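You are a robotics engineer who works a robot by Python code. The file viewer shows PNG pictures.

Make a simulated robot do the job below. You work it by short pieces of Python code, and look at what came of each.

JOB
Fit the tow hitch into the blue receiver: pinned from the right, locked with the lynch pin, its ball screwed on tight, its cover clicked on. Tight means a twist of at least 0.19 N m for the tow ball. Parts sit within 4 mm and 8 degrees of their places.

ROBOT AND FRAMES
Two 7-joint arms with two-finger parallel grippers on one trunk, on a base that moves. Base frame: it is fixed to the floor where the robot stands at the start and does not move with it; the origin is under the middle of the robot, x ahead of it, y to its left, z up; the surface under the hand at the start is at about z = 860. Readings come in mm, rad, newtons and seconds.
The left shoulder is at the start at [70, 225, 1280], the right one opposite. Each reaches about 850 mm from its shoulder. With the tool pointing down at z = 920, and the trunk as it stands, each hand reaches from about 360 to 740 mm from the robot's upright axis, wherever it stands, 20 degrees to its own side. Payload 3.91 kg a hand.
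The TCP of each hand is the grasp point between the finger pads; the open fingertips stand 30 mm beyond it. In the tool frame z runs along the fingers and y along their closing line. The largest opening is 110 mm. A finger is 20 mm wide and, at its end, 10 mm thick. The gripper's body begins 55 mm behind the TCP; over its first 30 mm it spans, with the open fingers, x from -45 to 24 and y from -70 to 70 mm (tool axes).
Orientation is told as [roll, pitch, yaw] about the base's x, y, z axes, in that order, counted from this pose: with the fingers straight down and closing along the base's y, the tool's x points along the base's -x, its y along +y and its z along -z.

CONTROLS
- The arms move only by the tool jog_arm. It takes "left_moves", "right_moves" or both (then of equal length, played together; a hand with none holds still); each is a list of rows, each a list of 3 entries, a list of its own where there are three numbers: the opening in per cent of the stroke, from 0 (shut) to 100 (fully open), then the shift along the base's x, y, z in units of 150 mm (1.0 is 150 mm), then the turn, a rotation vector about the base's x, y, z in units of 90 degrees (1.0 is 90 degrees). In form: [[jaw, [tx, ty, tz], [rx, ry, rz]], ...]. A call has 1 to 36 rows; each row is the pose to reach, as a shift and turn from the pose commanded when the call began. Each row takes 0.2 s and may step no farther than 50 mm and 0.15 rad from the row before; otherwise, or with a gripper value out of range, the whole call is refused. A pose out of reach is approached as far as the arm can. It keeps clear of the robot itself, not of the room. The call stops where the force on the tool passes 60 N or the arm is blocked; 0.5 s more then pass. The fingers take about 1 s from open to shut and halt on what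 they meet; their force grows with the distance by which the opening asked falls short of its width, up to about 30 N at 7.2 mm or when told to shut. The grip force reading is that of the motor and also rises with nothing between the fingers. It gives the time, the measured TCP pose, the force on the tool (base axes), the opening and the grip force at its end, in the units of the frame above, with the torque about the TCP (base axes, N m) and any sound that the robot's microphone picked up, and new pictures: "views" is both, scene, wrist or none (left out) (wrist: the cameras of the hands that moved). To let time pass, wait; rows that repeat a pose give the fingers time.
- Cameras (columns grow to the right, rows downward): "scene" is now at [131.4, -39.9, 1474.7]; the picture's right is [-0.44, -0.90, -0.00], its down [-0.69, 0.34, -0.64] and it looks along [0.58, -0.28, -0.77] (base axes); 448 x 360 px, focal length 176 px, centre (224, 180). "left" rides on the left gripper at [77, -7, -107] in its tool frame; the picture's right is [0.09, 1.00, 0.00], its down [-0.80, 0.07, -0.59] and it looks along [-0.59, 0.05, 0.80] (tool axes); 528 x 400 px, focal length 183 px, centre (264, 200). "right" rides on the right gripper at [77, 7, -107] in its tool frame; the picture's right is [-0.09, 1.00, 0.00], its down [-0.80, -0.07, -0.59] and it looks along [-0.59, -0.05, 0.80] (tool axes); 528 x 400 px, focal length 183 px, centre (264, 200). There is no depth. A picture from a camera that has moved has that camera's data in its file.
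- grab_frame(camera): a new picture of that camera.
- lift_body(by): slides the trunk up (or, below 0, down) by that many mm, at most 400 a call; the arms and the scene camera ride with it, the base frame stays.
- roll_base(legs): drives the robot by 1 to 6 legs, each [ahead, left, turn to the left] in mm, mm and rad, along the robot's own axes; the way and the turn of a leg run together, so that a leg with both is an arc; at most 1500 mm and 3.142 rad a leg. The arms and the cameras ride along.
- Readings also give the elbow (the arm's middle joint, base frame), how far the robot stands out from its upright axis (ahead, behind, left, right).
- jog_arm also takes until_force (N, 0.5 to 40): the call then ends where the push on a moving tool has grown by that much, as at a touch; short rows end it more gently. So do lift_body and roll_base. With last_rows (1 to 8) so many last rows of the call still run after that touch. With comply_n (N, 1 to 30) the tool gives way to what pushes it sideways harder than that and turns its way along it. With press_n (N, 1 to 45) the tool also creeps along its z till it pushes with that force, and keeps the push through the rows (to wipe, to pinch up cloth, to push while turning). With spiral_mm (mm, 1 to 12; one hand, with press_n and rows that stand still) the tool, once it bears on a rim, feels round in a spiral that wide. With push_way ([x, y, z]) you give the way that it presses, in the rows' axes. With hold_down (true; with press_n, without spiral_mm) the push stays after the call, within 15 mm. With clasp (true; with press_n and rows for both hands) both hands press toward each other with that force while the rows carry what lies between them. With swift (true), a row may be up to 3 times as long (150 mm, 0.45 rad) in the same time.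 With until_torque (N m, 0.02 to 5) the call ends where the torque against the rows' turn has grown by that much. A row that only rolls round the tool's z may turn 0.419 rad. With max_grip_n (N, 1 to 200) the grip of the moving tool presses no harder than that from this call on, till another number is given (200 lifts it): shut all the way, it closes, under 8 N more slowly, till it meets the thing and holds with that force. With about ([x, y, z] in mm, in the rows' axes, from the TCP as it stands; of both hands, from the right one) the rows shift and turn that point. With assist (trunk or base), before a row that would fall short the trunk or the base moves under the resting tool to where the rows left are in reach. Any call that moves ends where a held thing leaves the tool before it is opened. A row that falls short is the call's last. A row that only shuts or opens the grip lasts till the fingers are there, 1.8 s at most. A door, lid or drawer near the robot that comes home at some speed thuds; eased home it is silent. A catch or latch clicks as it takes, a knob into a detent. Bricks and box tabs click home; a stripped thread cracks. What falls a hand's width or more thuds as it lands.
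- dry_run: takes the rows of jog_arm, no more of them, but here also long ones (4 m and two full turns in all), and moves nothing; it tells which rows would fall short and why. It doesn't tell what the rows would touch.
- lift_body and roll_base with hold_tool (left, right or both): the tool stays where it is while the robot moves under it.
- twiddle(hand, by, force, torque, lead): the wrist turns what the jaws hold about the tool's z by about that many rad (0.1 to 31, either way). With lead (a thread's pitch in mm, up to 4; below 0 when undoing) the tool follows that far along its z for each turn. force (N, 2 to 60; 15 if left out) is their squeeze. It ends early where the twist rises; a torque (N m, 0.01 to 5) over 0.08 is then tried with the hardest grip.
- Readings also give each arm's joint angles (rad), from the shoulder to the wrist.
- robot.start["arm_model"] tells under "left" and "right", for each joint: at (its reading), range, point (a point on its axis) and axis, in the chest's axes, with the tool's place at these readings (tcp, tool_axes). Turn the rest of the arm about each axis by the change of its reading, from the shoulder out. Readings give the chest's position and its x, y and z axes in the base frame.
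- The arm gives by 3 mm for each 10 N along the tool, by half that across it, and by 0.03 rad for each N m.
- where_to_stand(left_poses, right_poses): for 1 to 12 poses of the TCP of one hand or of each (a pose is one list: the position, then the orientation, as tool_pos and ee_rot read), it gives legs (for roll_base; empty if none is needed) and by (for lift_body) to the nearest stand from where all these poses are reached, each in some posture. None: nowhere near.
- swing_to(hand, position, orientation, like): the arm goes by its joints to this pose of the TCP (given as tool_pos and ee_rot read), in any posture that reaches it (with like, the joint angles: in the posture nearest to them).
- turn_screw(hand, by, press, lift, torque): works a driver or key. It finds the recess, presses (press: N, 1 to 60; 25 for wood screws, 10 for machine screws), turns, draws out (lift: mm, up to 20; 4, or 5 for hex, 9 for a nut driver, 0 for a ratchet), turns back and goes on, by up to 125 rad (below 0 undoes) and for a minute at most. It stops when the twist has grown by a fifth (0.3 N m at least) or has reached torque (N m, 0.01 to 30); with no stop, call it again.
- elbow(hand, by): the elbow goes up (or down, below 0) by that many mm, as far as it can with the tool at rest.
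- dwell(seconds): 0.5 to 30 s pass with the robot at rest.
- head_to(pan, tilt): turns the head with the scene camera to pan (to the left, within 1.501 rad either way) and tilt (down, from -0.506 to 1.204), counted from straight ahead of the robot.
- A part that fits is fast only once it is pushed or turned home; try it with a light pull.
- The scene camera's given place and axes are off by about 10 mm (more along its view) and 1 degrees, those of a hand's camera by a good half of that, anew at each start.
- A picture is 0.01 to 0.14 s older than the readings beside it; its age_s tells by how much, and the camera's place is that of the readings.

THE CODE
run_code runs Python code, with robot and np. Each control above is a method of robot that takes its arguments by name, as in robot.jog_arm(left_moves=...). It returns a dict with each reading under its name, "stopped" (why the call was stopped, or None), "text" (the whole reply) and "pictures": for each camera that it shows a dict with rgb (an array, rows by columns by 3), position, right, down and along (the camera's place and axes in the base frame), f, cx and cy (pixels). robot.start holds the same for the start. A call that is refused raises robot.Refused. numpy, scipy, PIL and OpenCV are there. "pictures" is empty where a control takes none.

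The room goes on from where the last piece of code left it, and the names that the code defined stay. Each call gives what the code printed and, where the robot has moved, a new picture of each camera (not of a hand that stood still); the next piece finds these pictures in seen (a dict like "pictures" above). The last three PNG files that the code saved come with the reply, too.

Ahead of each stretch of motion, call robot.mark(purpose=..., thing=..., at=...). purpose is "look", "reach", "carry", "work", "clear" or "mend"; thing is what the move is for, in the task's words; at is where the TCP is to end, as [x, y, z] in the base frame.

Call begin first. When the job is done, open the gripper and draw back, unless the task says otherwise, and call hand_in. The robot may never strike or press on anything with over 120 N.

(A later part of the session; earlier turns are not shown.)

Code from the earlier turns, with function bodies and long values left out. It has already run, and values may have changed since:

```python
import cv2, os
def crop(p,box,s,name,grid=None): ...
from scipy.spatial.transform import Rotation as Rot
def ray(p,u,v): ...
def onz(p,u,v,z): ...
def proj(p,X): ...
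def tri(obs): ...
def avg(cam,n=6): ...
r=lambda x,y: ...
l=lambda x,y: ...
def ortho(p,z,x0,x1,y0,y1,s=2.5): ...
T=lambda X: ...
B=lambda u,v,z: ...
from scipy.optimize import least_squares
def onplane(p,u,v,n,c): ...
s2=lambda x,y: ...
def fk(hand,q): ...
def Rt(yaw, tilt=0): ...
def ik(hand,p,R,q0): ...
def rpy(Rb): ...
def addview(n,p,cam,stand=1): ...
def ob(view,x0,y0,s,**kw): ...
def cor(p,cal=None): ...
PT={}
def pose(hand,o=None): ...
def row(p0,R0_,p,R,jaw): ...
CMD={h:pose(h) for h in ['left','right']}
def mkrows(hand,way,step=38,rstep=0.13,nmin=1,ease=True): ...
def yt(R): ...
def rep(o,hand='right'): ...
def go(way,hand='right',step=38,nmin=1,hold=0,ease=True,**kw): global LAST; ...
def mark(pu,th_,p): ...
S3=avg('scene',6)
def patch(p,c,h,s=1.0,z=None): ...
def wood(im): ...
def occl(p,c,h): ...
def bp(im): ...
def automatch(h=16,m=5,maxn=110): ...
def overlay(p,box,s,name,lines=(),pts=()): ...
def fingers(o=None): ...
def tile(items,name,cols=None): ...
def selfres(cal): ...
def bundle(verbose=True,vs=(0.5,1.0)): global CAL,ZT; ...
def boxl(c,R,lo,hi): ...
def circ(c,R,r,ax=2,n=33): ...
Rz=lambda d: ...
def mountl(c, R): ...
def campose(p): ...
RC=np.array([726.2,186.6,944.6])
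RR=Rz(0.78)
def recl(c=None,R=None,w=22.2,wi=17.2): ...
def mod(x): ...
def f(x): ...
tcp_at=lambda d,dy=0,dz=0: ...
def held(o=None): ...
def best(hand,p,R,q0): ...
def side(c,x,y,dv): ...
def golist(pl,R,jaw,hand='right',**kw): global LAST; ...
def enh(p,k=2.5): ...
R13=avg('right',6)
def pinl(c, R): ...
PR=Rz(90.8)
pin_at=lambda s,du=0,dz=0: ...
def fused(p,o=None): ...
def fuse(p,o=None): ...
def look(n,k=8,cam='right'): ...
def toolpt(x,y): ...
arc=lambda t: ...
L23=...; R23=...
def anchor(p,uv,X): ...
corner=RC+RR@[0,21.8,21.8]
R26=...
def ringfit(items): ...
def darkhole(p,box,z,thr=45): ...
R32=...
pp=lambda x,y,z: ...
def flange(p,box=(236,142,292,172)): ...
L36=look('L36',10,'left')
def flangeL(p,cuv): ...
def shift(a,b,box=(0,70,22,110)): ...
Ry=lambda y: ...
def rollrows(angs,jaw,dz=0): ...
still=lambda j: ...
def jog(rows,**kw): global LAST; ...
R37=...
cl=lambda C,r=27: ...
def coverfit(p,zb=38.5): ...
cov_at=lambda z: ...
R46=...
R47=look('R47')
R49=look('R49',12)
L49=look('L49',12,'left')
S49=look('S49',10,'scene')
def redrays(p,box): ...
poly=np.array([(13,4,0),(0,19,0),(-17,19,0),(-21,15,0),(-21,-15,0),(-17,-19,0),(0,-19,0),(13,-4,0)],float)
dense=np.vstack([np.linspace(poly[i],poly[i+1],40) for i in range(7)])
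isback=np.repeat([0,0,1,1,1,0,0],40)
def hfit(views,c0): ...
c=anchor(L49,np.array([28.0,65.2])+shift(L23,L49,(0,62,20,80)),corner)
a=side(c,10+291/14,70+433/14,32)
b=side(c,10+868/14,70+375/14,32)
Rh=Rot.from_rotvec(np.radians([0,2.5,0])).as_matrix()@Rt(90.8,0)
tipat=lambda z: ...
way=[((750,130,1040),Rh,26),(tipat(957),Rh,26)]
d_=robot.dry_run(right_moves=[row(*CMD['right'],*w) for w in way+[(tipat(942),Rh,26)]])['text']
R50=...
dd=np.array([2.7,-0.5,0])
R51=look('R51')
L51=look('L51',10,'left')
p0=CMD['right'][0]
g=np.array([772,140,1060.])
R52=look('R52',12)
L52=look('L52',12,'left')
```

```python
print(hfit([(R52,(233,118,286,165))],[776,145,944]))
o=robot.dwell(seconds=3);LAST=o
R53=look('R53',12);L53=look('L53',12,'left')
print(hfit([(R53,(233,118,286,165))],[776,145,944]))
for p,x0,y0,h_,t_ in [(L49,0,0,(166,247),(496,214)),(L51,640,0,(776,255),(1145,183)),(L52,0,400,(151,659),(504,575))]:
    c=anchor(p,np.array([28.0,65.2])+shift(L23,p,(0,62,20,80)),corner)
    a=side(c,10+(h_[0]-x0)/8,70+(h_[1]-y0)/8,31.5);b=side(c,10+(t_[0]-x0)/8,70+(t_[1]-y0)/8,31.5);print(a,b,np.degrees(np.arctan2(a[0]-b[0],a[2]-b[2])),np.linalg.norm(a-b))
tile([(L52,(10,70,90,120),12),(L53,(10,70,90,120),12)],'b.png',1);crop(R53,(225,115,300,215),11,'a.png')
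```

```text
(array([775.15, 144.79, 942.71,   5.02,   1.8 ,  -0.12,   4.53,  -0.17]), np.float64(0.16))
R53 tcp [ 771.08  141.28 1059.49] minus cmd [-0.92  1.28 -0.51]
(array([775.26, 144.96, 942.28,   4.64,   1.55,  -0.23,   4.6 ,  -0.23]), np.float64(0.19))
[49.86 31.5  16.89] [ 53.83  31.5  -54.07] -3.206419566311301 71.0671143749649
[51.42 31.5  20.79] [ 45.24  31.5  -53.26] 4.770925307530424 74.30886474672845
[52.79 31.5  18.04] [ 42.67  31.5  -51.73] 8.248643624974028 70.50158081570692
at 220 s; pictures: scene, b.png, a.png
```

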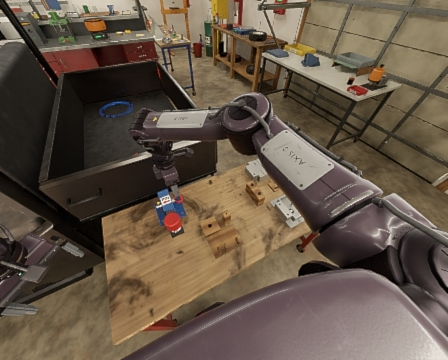

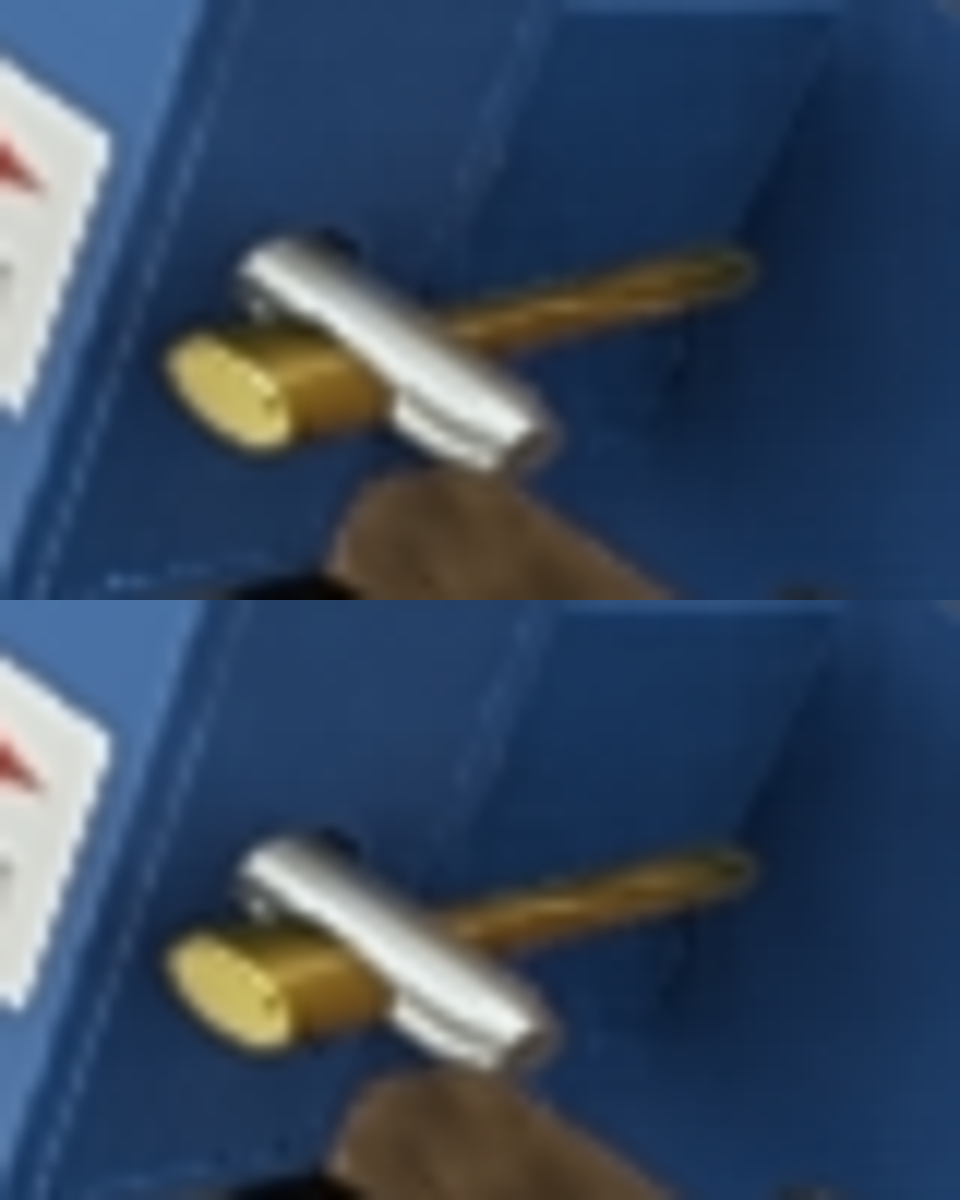

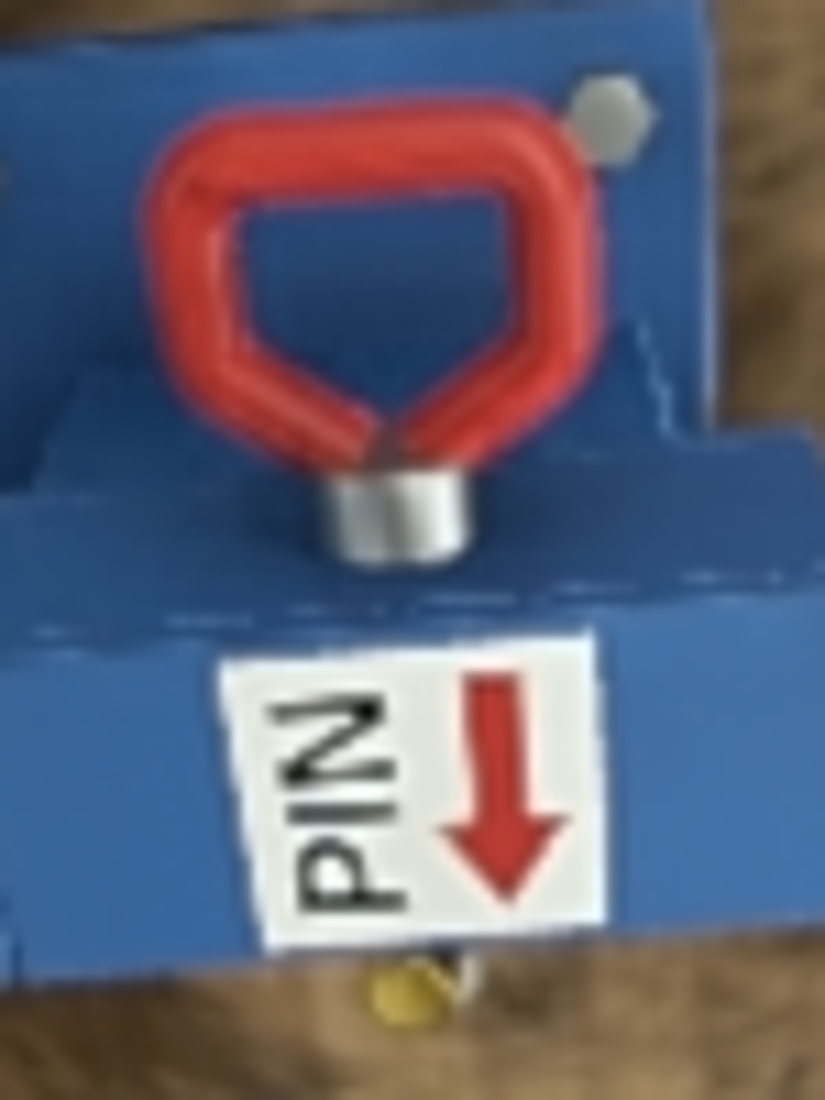

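```python
crop(L36,(10,70,90,120),12,'a.png')
cL=anchor(L49,np.array([28.0,65.2])+shift(L23,L49,(0,62,20,80)),corner)
lab1=T(onz(cL,10+143/14,70+180/14,966.5));print(lab1,T(PT['lab1']))
cR=anchor(R37,(360+312/12,130+598/12),lab1)
h_,e1=tri([(cL,10+291/14,70+433/14),(cR,360+628/12,130+470/12)]);t_,e2=tri([(cL,10+868/14,70+375/14),(cR,360+178/12,130+138/12)])
h_=(T(h_)-RC)@RR;t_=(T(t_)-RC)@RR;d=h_-t_;print('before',h_,t_,np.linalg.norm(d),np.degrees(np.arctan2(d[:2],d[2])),e1,e2);Lk=np.linalg.norm(d)
cL=anchor(L53,np.array([28.0,65.2])+shift(L23,L53,(0,62,20,80)),corner);cR=anchor(R53,(225+610/11,115+924/11),lab1)
hh,e=tri([(cL,10+226/12,70+390/12),(cR,225+407/11,115+997/11)]);print('head now',(T(hh)-RC)@RR,e)
for dv in(-5,-3,-1,1,3):
    t_=side(cL,10+756/12,70+266/12,((T(hh)-RC)@RR)[1]+dv);d=(T(hh)-RC)@RR-t_;print(dv,t_,np.linalg.norm(d),np.degrees(np.arctan2(d[:2],d[2])))
```

```text
[756.2  206.86 966.5 ] [755.51 205.89 965.53]
before [48.   32.91 19.46] [ 53.23  32.39 -52.08] 71.73079034425274 [-4.18  0.41] [array([-0.28,  0.09]), array([-0.33, -0.28])] [array([-0.24,  0.3 ]), array([-0.6 , -0.16])]
head now [54.6  31.31 17.55] [array([-0.01,  0.62]), array([ 0.44, -0.41])]
-5 [ 50.82  26.31 -62.14] 79.92831342088084 [2.72 3.59]
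-3 [ 47.98  28.31 -58.21] 76.10243311695798 [4.99 2.27]
-1 [ 45.14  30.31 -54.28] 72.45386499764656 [7.5 0.8]
1 [ 42.31  32.31 -50.35] 69.01073805311003 [10.26 -0.84]
3 [ 39.47  34.31 -46.43] 65.80530804528134 [13.3  -2.68]
at 220 s; pictures: a.png
```

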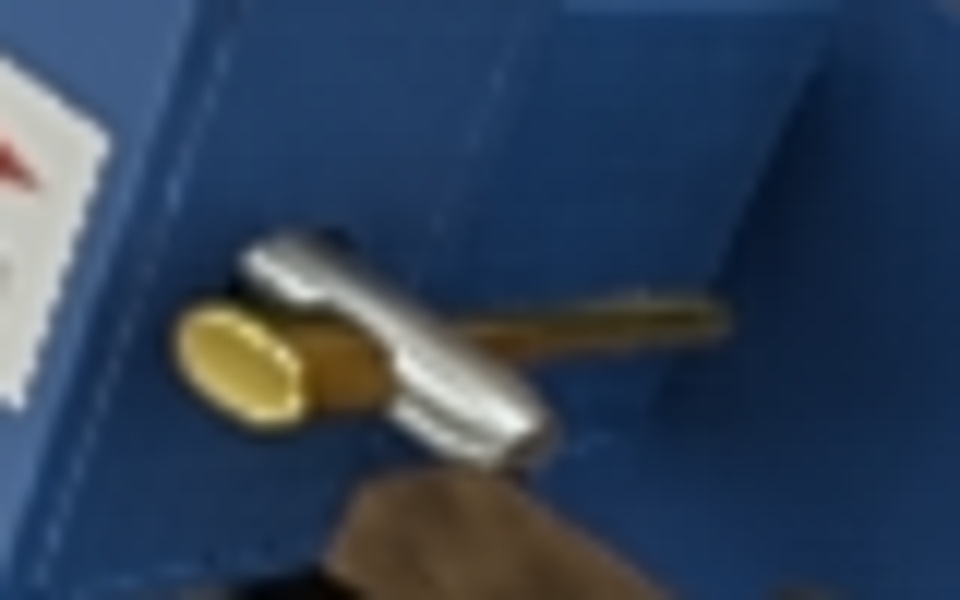

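```python
Rh=Rot.from_rotvec(np.radians([0,-2.5,0])).as_matrix()@Rt(90.8,0)
tipat=lambda z:np.array([776.8,135.3,z])-30*Rh[:,2]
mark('mend','hitch pin',tipat(947))
go([(tipat(975),Rh,26),(tipat(955),Rh,26)],step=18)
R54=look('R54')
dd=np.clip((tipat(955)+[-1,0,0]-R54['tcp'])*[0.6,0.6,0],-2,2);print(dd)
golist([tipat(z)+dd for z in [953,951,950,949,948,947,946,945.2,944.4,943.6]],Rh,26,until_force=4)
R55=look('R55');L55=look('L55',10,'left')
p0=CMD['right'][0];CMD['right']=(p0,Rh)
g=np.array([765,135,1075.])
mark('clear','hitch pin',g)
go([(p0+[0,0,12],Rh,26),(g,Rt(90.8,0),80)],step=20)
R56=look('R56',12);L56=look('L56',12,'left')
crop(R56,(205,105,305,215),8,'a.png');tile([(L55,(10,70,90,120),12),(L56,(10,70,90,120),12)],'b.png',1)
print(hfit([(R56,(228,118,280,165))],[776,145,944]))
```

```text
t 221.5 stop None | p [775.62 136.4  983.3 ] yaw,tilt,roll [90.99  0.11 -2.52] F [-0.61  0.2   0.3 ] M [0.   0.   0.02] gap 28.8 grip 0.0 q [1.482, 0.012, -2.065, 0.791, -1.11, 0.241, 0.841]
    right joints allow a turn about the tool's z of : [2.618, -4.189]
R54 tcp [775.98 136.26 983.05] minus cmd [ 0.49  0.96 -1.92]
[-0.89 -0.57  0.  ]
t 223.5 stop stopped in row 8 (right hand): the force on the tool changed by as much as was asked; the commanded pose now lies on the row's line, as far along as the tool got | p [774.07 135.41 977.5 ] yaw,tilt,roll [90.99  0.11 -2.52] F [-0.53 -0.3   0.5 ] M [-0.03  0.04  0.02] gap 28.8 grip 0.0 q [1.47, 0.01, -2.066, 0.784, -1.101, 0.237, 0.838]
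    right joints allow a turn about the tool's z of : [2.618, -4.189]
    stopped in row 8 (right hand) : the force on the tool changed by as much as was asked; the commanded pose now lies on the row's line, as far along as the tool got
R55 tcp [774.88 135.47 977.66] minus cmd [0.81 0.06 0.16]
t 225.6 stop None | p [ 763.71  134.62 1075.8 ] yaw,tilt,roll [90.99  0.34  0.  ] F [ 0.09  0.03 -0.3 ] M [ 0.01  0.01 -0.01] gap 88.3 grip 0.0 q [1.651, 0.099, -1.955, 0.967, -1.293, 0.278, 0.866]
    right joints allow a turn about the tool's z of : [2.269, -4.189]
R56 tcp [ 763.82  134.75 1075.68] minus cmd [-1.18 -0.25  0.68]
(array([773.8 , 144.74, 939.56, -11.34,   0.39,   0.18,   4.64,  -0.17]), np.float64(0.22))
at 226 s; pictures: scene, right, a.png, b.png
```

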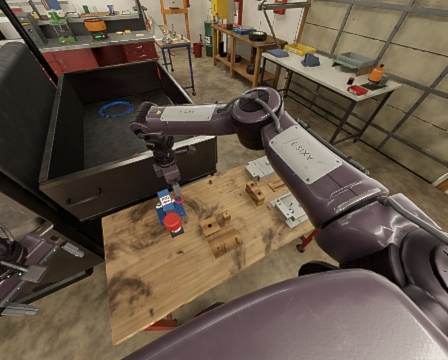

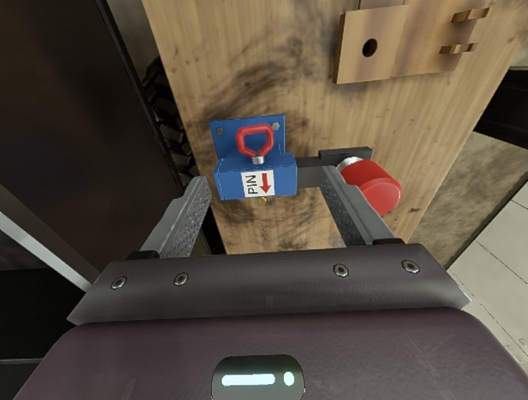

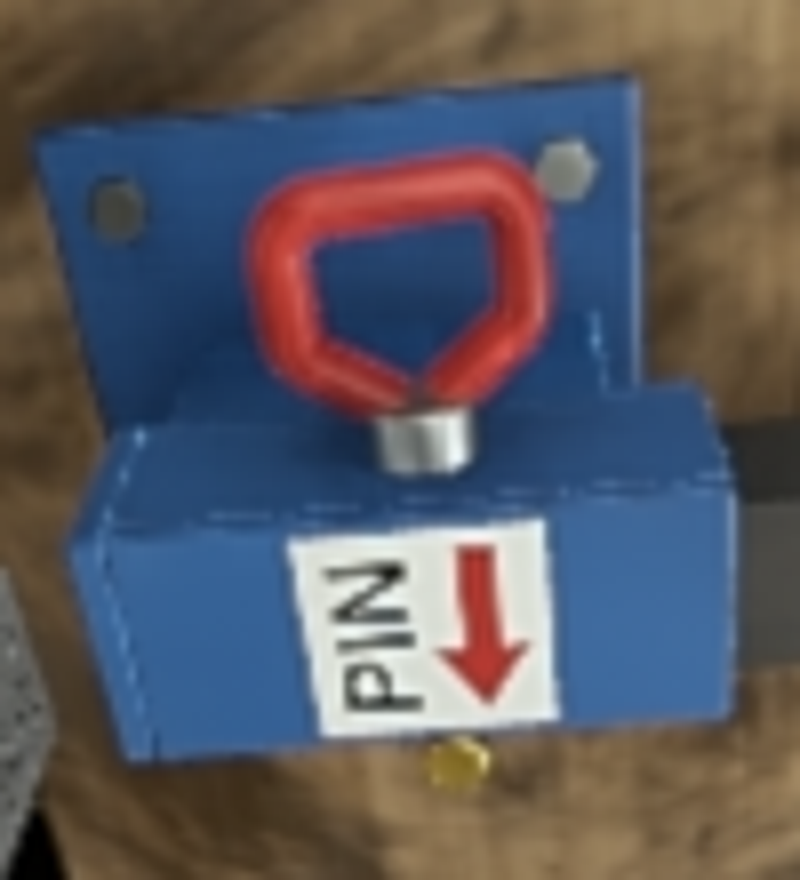

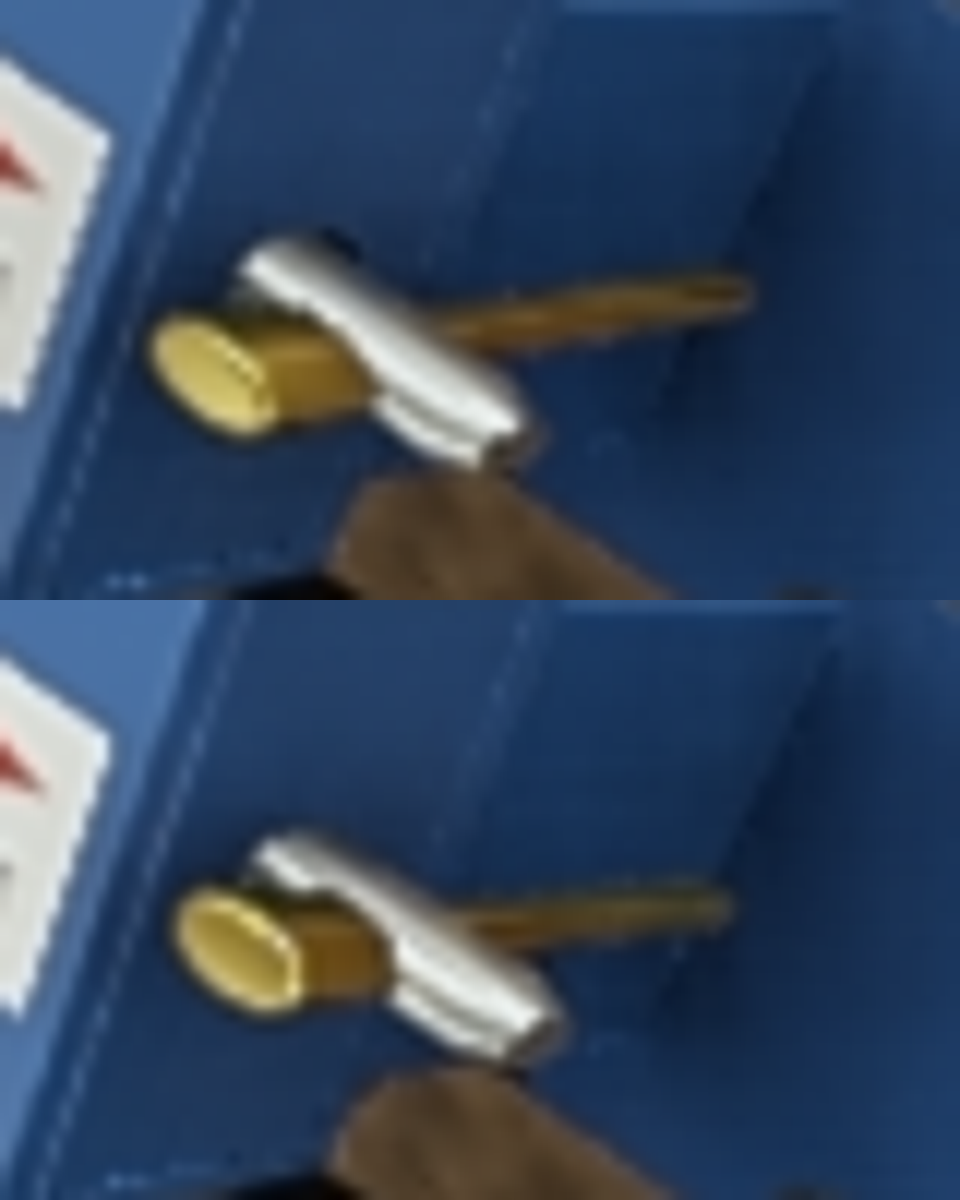

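```python
def barangle(p):
    # roll of the handle from the far edge of its back bar
    c=cor(p);out=[]
    for du in np.arange(-9,9.1,1.5):
        vs=np.arange(110,126,0.1);X=np.array([B(775.2+du,v+du*0.0136,943.5) for v in vs]);uv=(proj(c,X)-0.5).astype(np.float32)
        a=cv2.remap(p['rgb'].astype(np.float32),uv[None,:,0],uv[None,:,1],cv2.INTER_LINEAR)[0];r_=a[:,0]-a[:,2];t_=(r_[:15].mean()+r_.max())/2
        out.append((du,vs[np.argmax(r_>t_)]))
    k=np.polyfit(*np.array(out).T,1);o_=T(c['position']);return round(float(-np.degrees(np.arctan(k[0]*(o_[2]-943.5)/(k[1]+4-o_[1])))),1)
print([barangle(p) for p in (R23,R26,R50,R51,R52,R54,R55,R56)])
mark('mend','hitch pin',tipat(949))
go([(tipat(980),Rh,26),(tipat(957),Rh,26)],step=18)
R57=look('R57');print(barangle(R57))
golist([tipat(z) for z in [955.5,954.5,953.7,953,952.4,951.8,951.2,950.6,950,949.5,949.5]],Rh,26)
R58=look('R58');L58=look('L58',10,'left');print(barangle(R58))
tile([(R58,(215,140,315,220),8),(L58,(10,70,90,120),10)],'a.png')
```

```text
[-23.9, -60.4, -10.4, 2.1, 4.6, 4.3, -1.7, -11.9]
t 227.0 stop None | p [776.52 135.99 986.9 ] yaw,tilt,roll [90.99 -0.   -2.52] F [-0.95 -0.03  0.8 ] M [-0.02  0.    0.  ] gap 28.7 grip 0.0 q [1.477, 0.024, -2.021, 0.792, -1.138, 0.208, 0.82]
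    right joints allow a turn about the tool's z of : [2.618, -4.189]
R57 tcp [775.6  136.04 987.31] minus cmd [0.11 0.74 0.34]
-10.7
t 229.3 stop None | p [775.15 135.06 980.7 ] yaw,tilt,roll [90.99  0.06 -2.52] F [ 0.23  0.83 -0.4 ] M [-0.01  0.02 -0.02] gap 28.7 grip 0.0 q [1.463, 0.014, -2.028, 0.77, -1.127, 0.209, 0.812]
    right joints allow a turn about the tool's z of : [2.618, -4.189]
R58 tcp [775.74 135.6  981.12] minus cmd [0.25 0.3  1.65]
-9.9
at 229 s; pictures: scene, right, a.png
```

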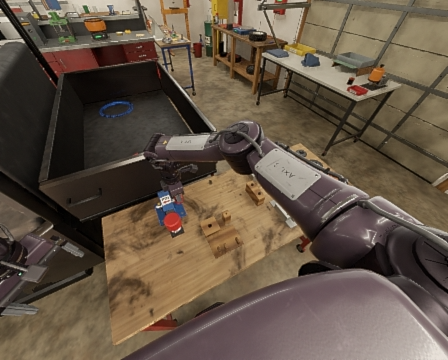

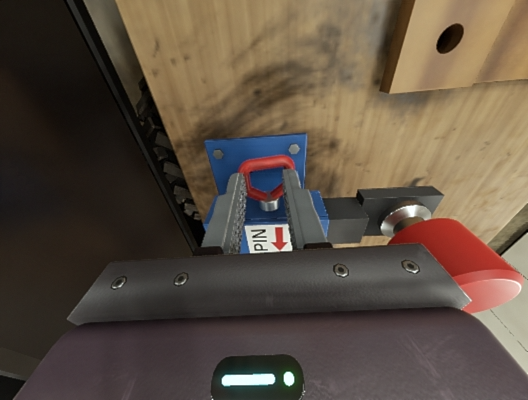

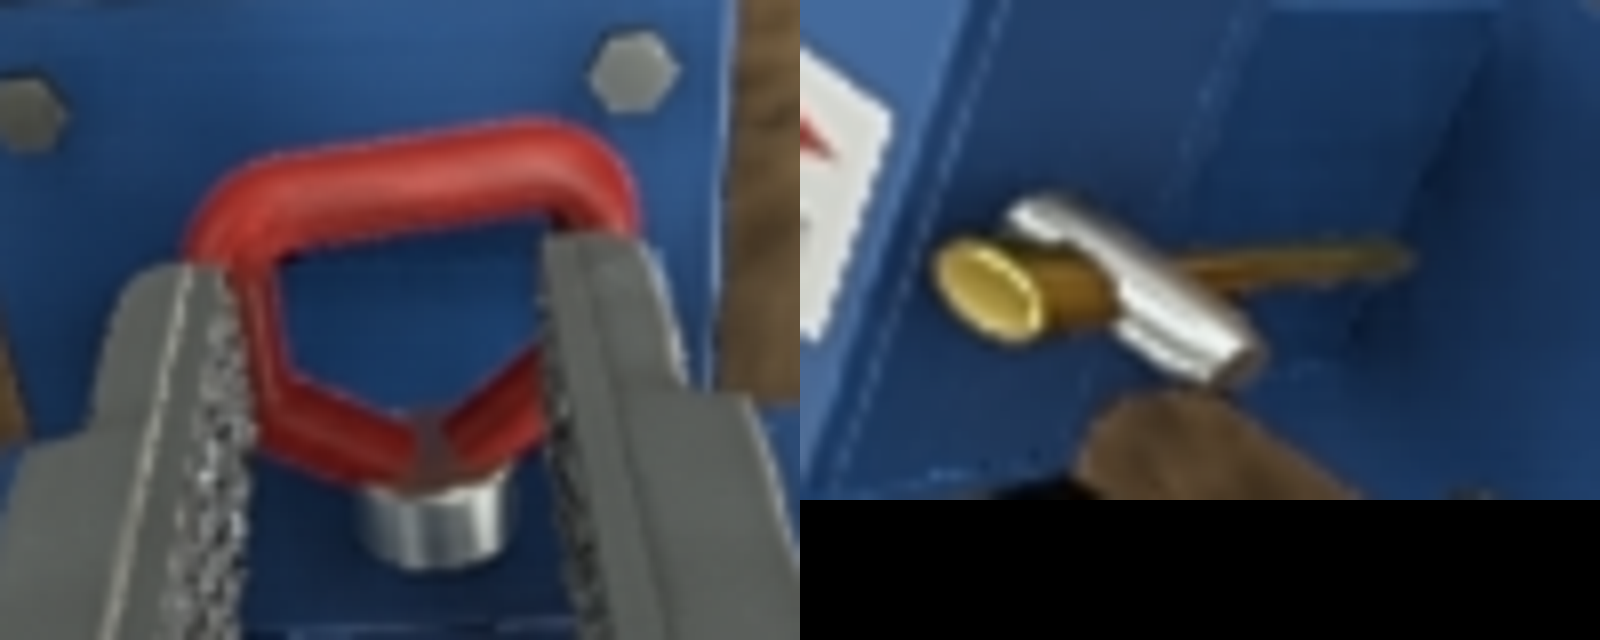

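```python
golist([tipat(z) for z in [949.2,948.9,948.6,948.3,948.0,947.7]],Rh,26)
R59=look('R59');L59=look('L59',10,'left');print(barangle(R59))
tile([(R59,(215,140,315,220),8),(L59,(10,70,90,120),10)],'a.png')
```

```text
t 230.8 stop None | p [776.51 133.96 978.9 ] yaw,tilt,roll [90.99 -0.   -2.52] F [0.31 0.32 0.5 ] M [-0.03 -0.01  0.  ] gap 28.7 grip 0.1 q [1.457, 0.012, -2.03, 0.764, -1.124, 0.209, 0.808]
    right joints allow a turn about the tool's z of : [2.618, -4.189]
R59 tcp [776.13 135.22 978.21] minus cmd [ 0.64 -0.08  0.54]
-2.4
at 231 s; pictures: scene, a.png
```

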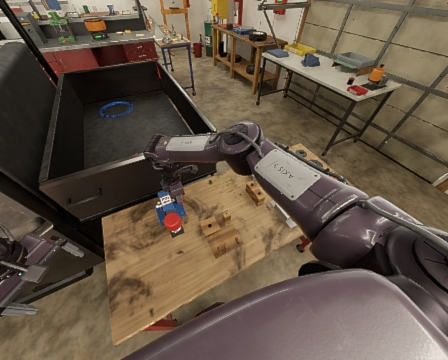

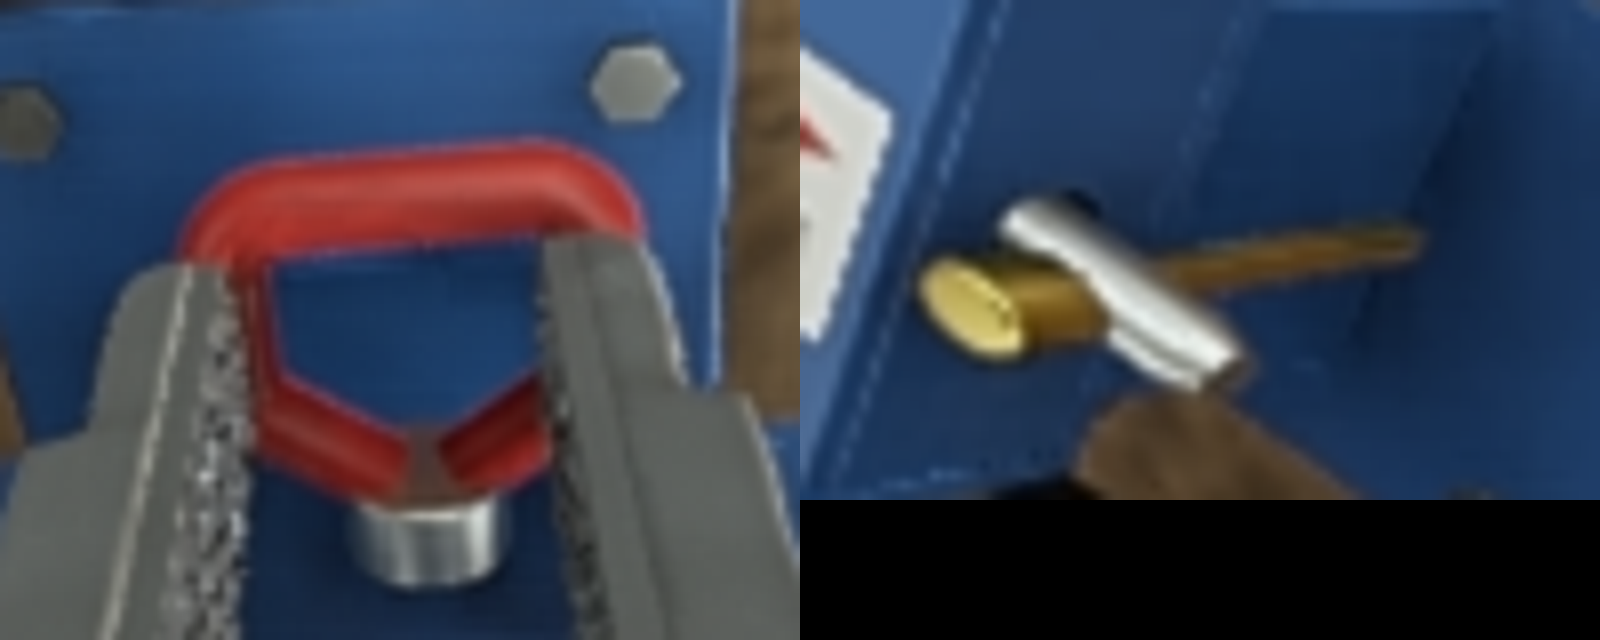

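```python
mark('clear','hitch pin',tipat(952))
golist([tipat(z) for z in np.arange(947.9,952.1,0.25)],Rh,26)
R60=look('R60');L60=look('L60',10,'left');print(barangle(R60))
tile([(R60,(215,140,315,220),8),(L60,(10,70,90,120),10)],'a.png')
```

```text
t 234.3 stop None | p [773.91 135.57 981.  ] yaw,tilt,roll [90.99  0.06 -2.52] F [0.2  0.61 0.3 ] M [0.02 0.02 0.01] gap 28.7 grip 0.0 q [1.464, 0.019, -2.023, 0.78, -1.129, 0.204, 0.813]
    right joints allow a turn about the tool's z of : [2.618, -4.189]
R60 tcp [774.52 135.1  981.77] minus cmd [-0.97 -0.2  -0.11]
-10.2
at 234 s; pictures: scene, right, a.png
```

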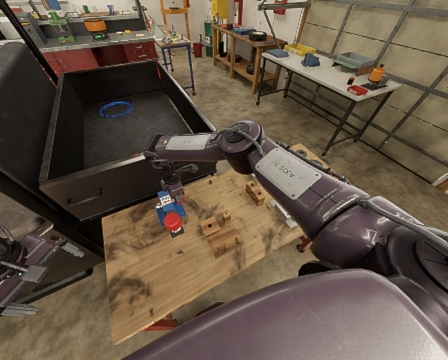

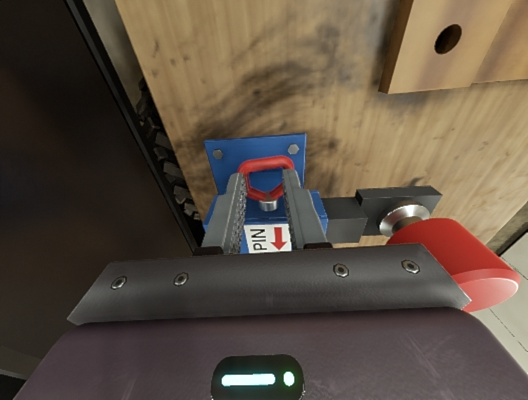

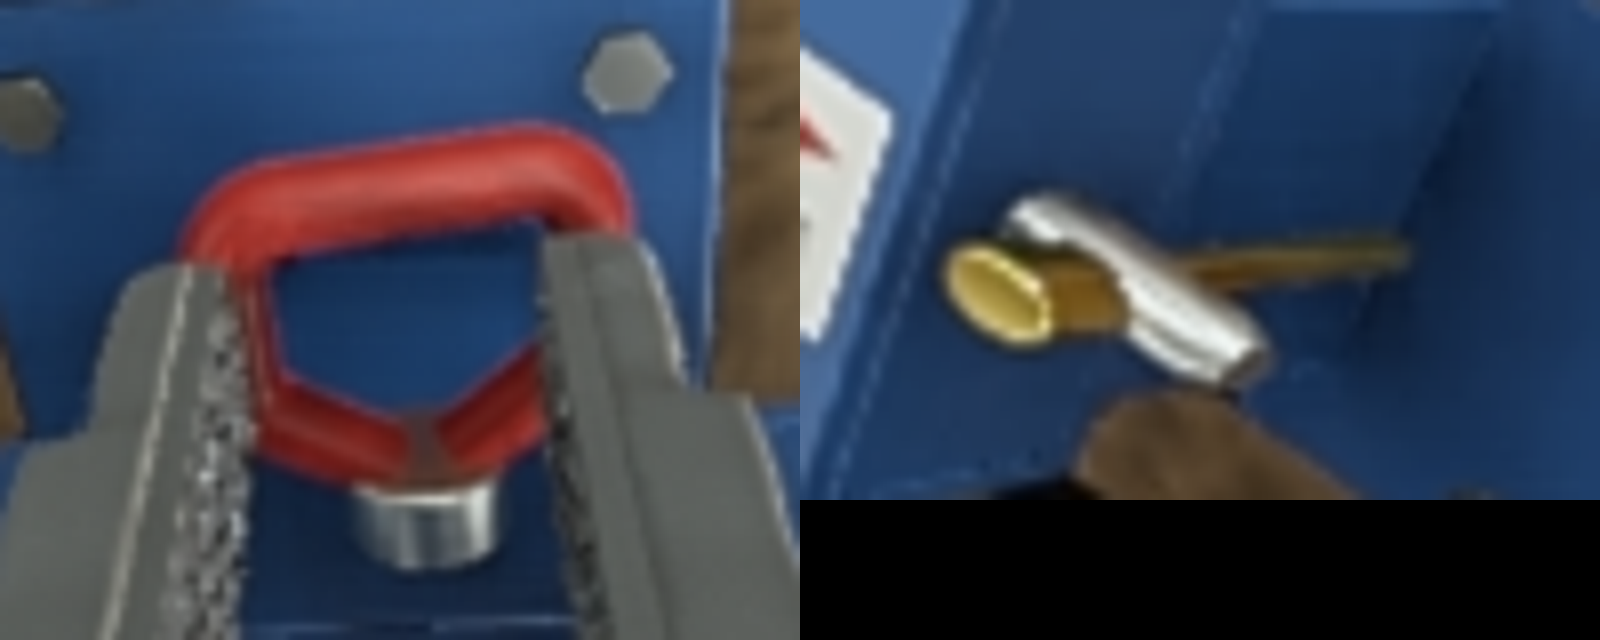

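```python
Rh=Rot.from_rotvec(np.radians([0,-1.2,0])).as_matrix()@Rt(90.8,0)
tipat=lambda z,du=0:np.array([776.8+du,135.3,z])-30*Rh[:,2]
mark('mend','hitch pin',tipat(947,-3))
golist([tipat(z) for z in [951,950,949,948,947,946.2,945.6]]+[tipat(945.6,du) for du in(-.7,-1.4,-2.1,-2.8,-3.5)],Rh,26)
R61=look('R61');L61=look('L61',10,'left');print(barangle(R61))
mark('clear','hitch pin',tipat(953,-3.5))
golist([tipat(z,-3.5) for z in list(np.arange(946,951.1,0.4))+[952,953]],Rh,26)
R62=look('R62');L62=look('L62',10,'left');print(barangle(R62))
tile([(R61,(215,140,315,220),7),(L61,(10,70,90,120),9),(R62,(215,140,315,220),7),(L62,(10,70,90,120),9)],'a.png',2)
```

```text
t 237.0 stop None | p [772.78 135.16 978.6 ] yaw,tilt,roll [90.99  0.11 -1.49] F [ 1.19 -1.8   2.9 ] M [ 0.04 -0.04 -0.01] gap 28.7 grip 0.8 q [1.452, 0.002, -2.03, 0.742, -1.138, 0.227, 0.798]
    right joints allow a turn about the tool's z of : [2.618, -4.189]
R61 tcp [773.11 134.77 978.04] minus cmd [ 0.43 -0.53  2.45]
3.3
t 240.4 stop None | p [772.67 136.61 982.8 ] yaw,tilt,roll [91.05  0.06 -1.38] F [-0.25 -0.2   0.  ] M [ 0.01 -0.01 -0.02] gap 28.7 grip 0.1 q [1.464, 0.007, -2.023, 0.756, -1.152, 0.227, 0.799]
    right joints allow a turn about the tool's z of : [2.618, -4.189]
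R62 tcp [773.28 136.39 982.81] minus cmd [ 0.61  1.09 -0.18]
3.0
at 240 s; pictures: scene, a.png
```

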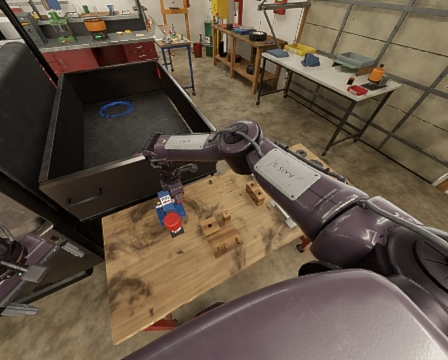

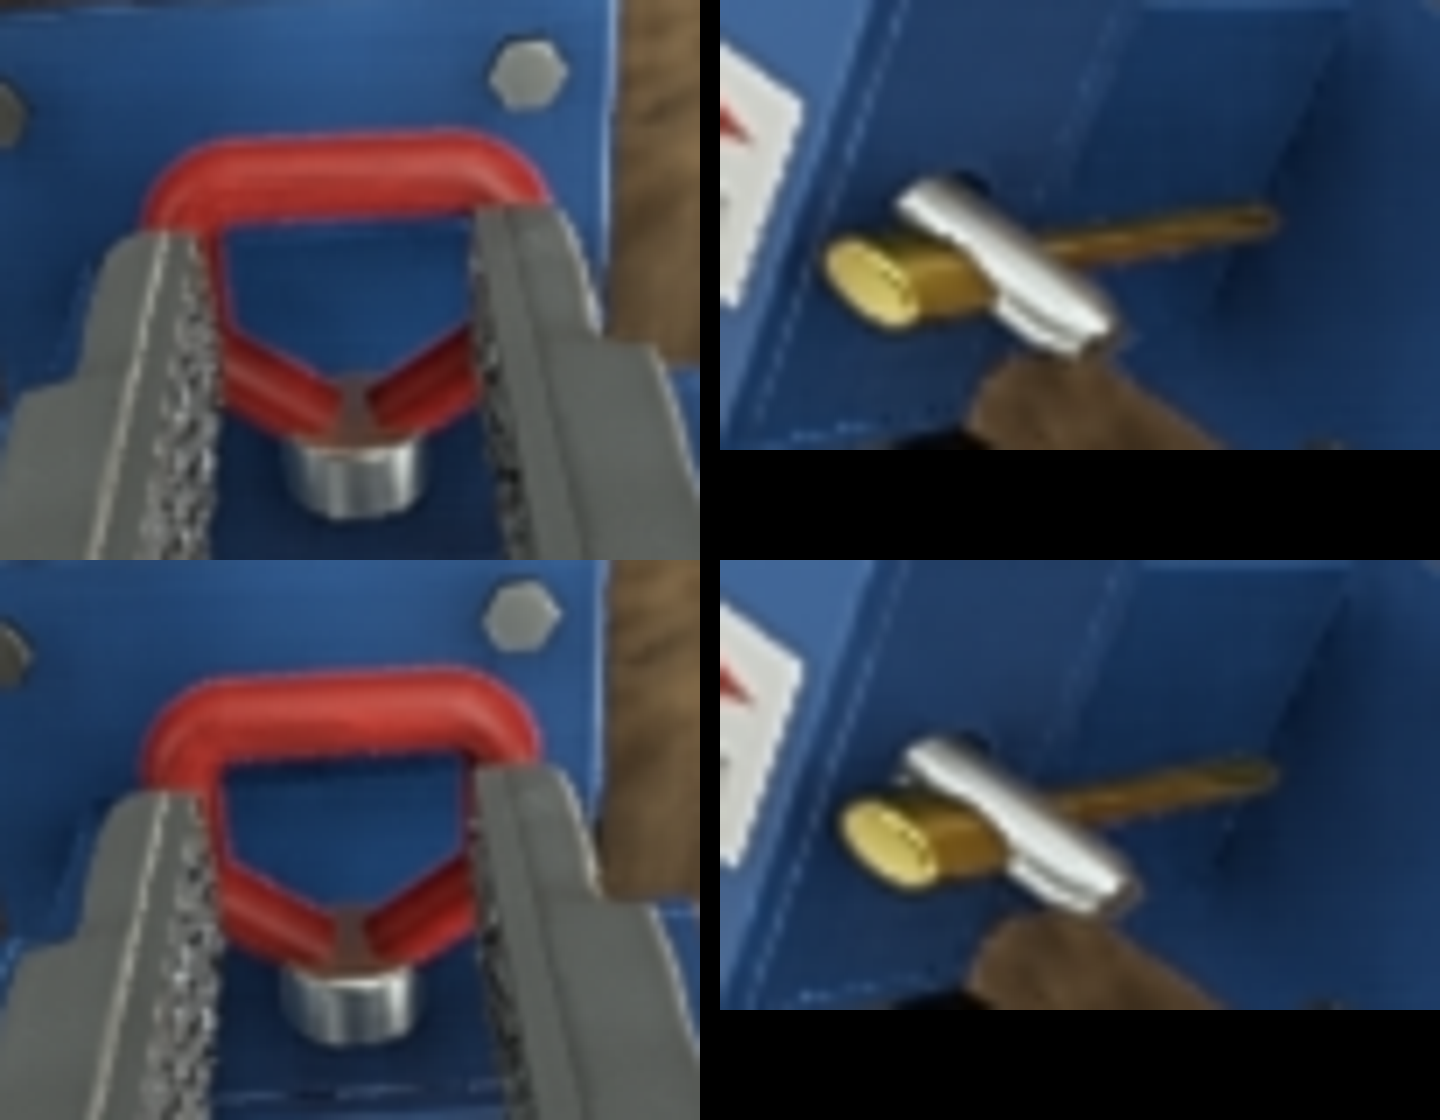

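```python
g=np.array([735,95,1095.])
mark('clear','hitch pin',g)
go([((772,134,1020),Rh,40),(g,Rt(90.8,0),100)],step=28)
R63=look('R63',12);L63=look('L63',12,'left');S63=look('S63',8,'scene')
uv=proj(cor(R63),B(775,139,944)).astype(int);print(hfit([(R63,(uv[0]-27,uv[1]-22,uv[0]+27,uv[1]+22))],[776,145,944]))
crop(R63,(170,110,370,250),6,'a.png');tile([(L62,(10,70,90,120),12),(L63,(10,70,90,120),12)],'b.png',1);crop(L63,(0,0,110,125),7,'c.png')
c=anchor(L62,np.array([28.0,65.2])+shift(L23,L62,(0,62,20,80)),corner)
a=side(c,10+(888-720)/9,70+(843-560)/9,31.5);b=side(c,10+(1281-720)/9,70+(771-560)/9,31.5);print(a,b,np.degrees(np.arctan2(a[0]-b[0],a[2]-b[2])),np.linalg.norm(a-b))
```

```text
t 242.0 stop None | p [ 735.92   93.75 1097.2 ] yaw,tilt,roll [90.99 -0.   -0.17] F [-0.5   0.78  0.1 ] M [-0.    0.01  0.  ] gap 110.3 grip 0.0 q [1.759, 0.293, -1.997, 1.281, -1.26, 0.272, 0.965]
    right joints allow a turn about the tool's z of : [2.094, -4.189]
R63 tcp [ 735.18   94.07 1096.35] minus cmd [ 0.18 -0.93  1.35]
(array([774.3 , 145.29, 941.78,  -0.15,   0.22,  -1.2 ,   4.96,  -0.25]), np.float64(0.2))
[50.89 31.5  18.96] [ 46.25  31.5  -51.79] 3.7532014895187324 70.90398322851664
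at 242 s; pictures: scene, right, a.png, b.png, c.png
```

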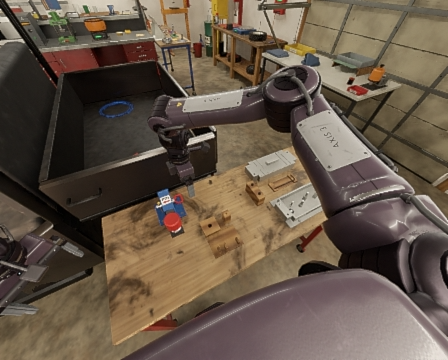

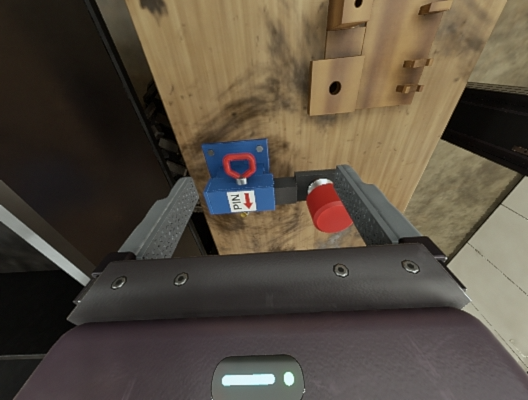

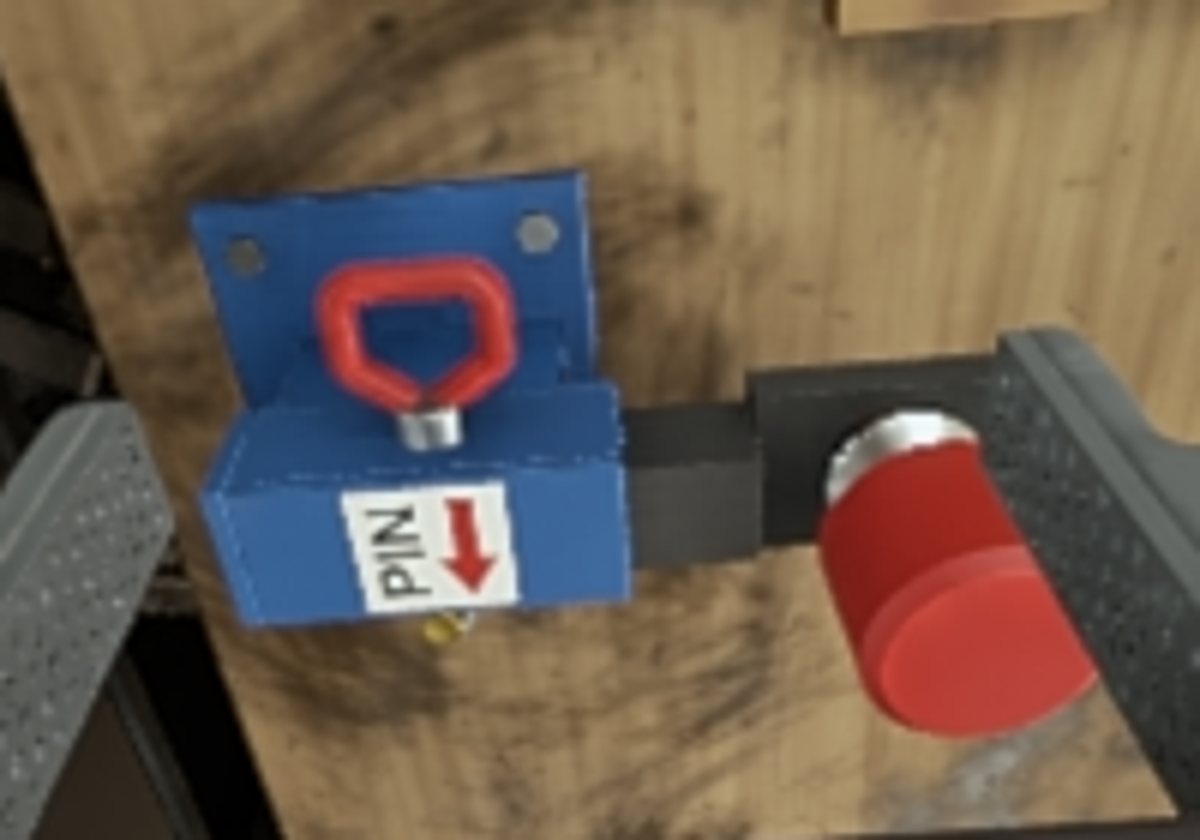

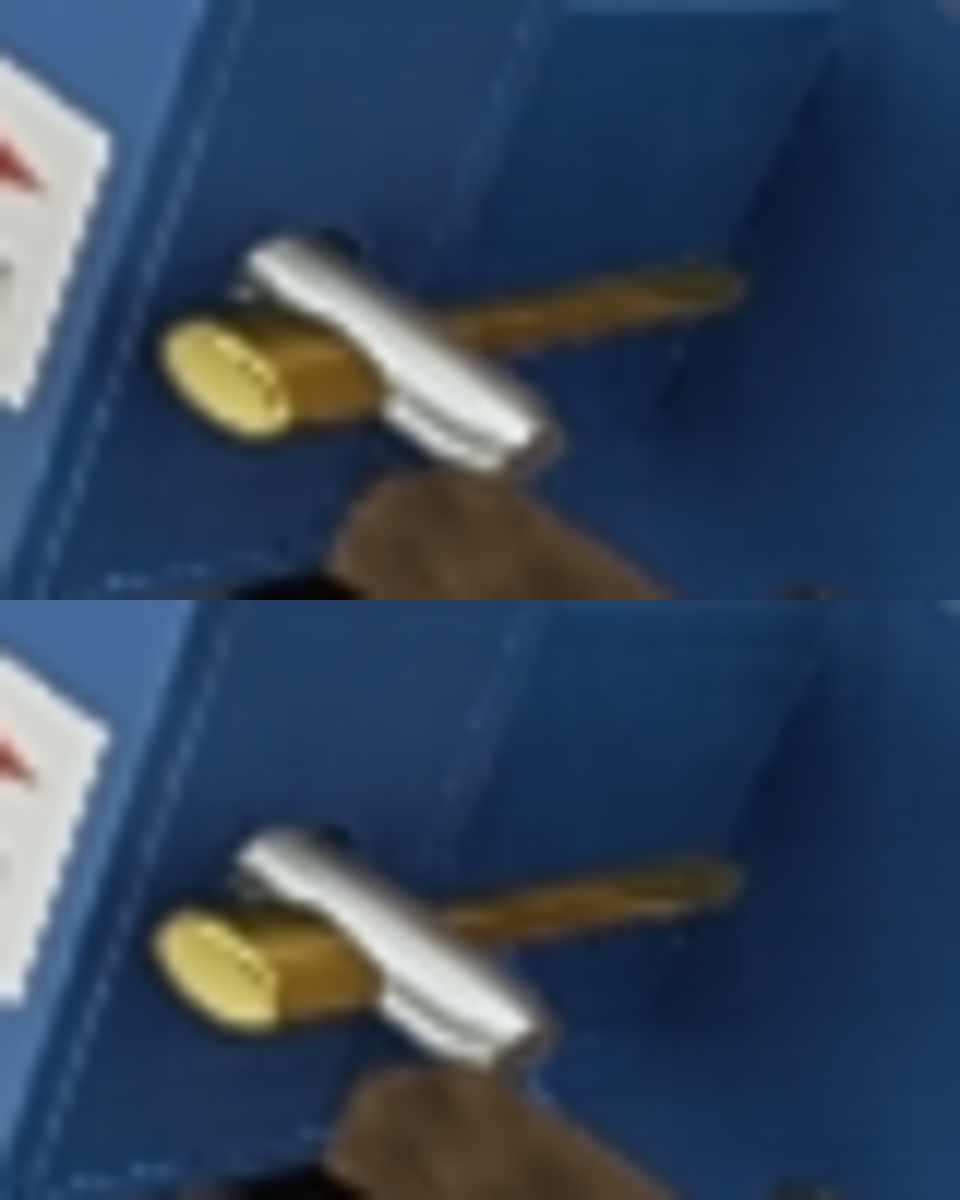

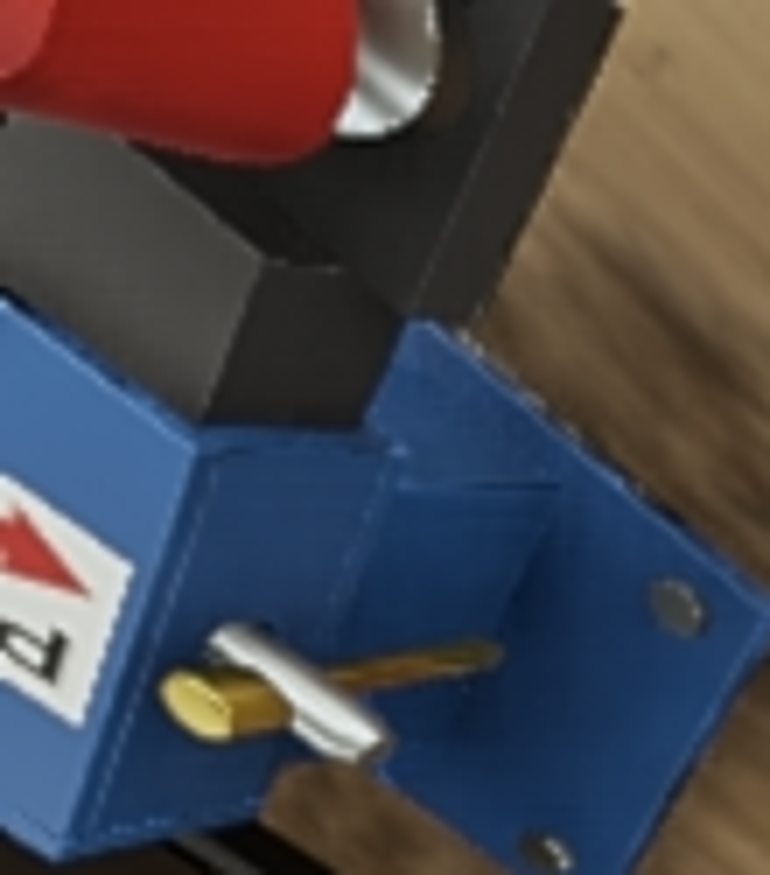

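Request:
hand_in()

```text
Handed in.
```

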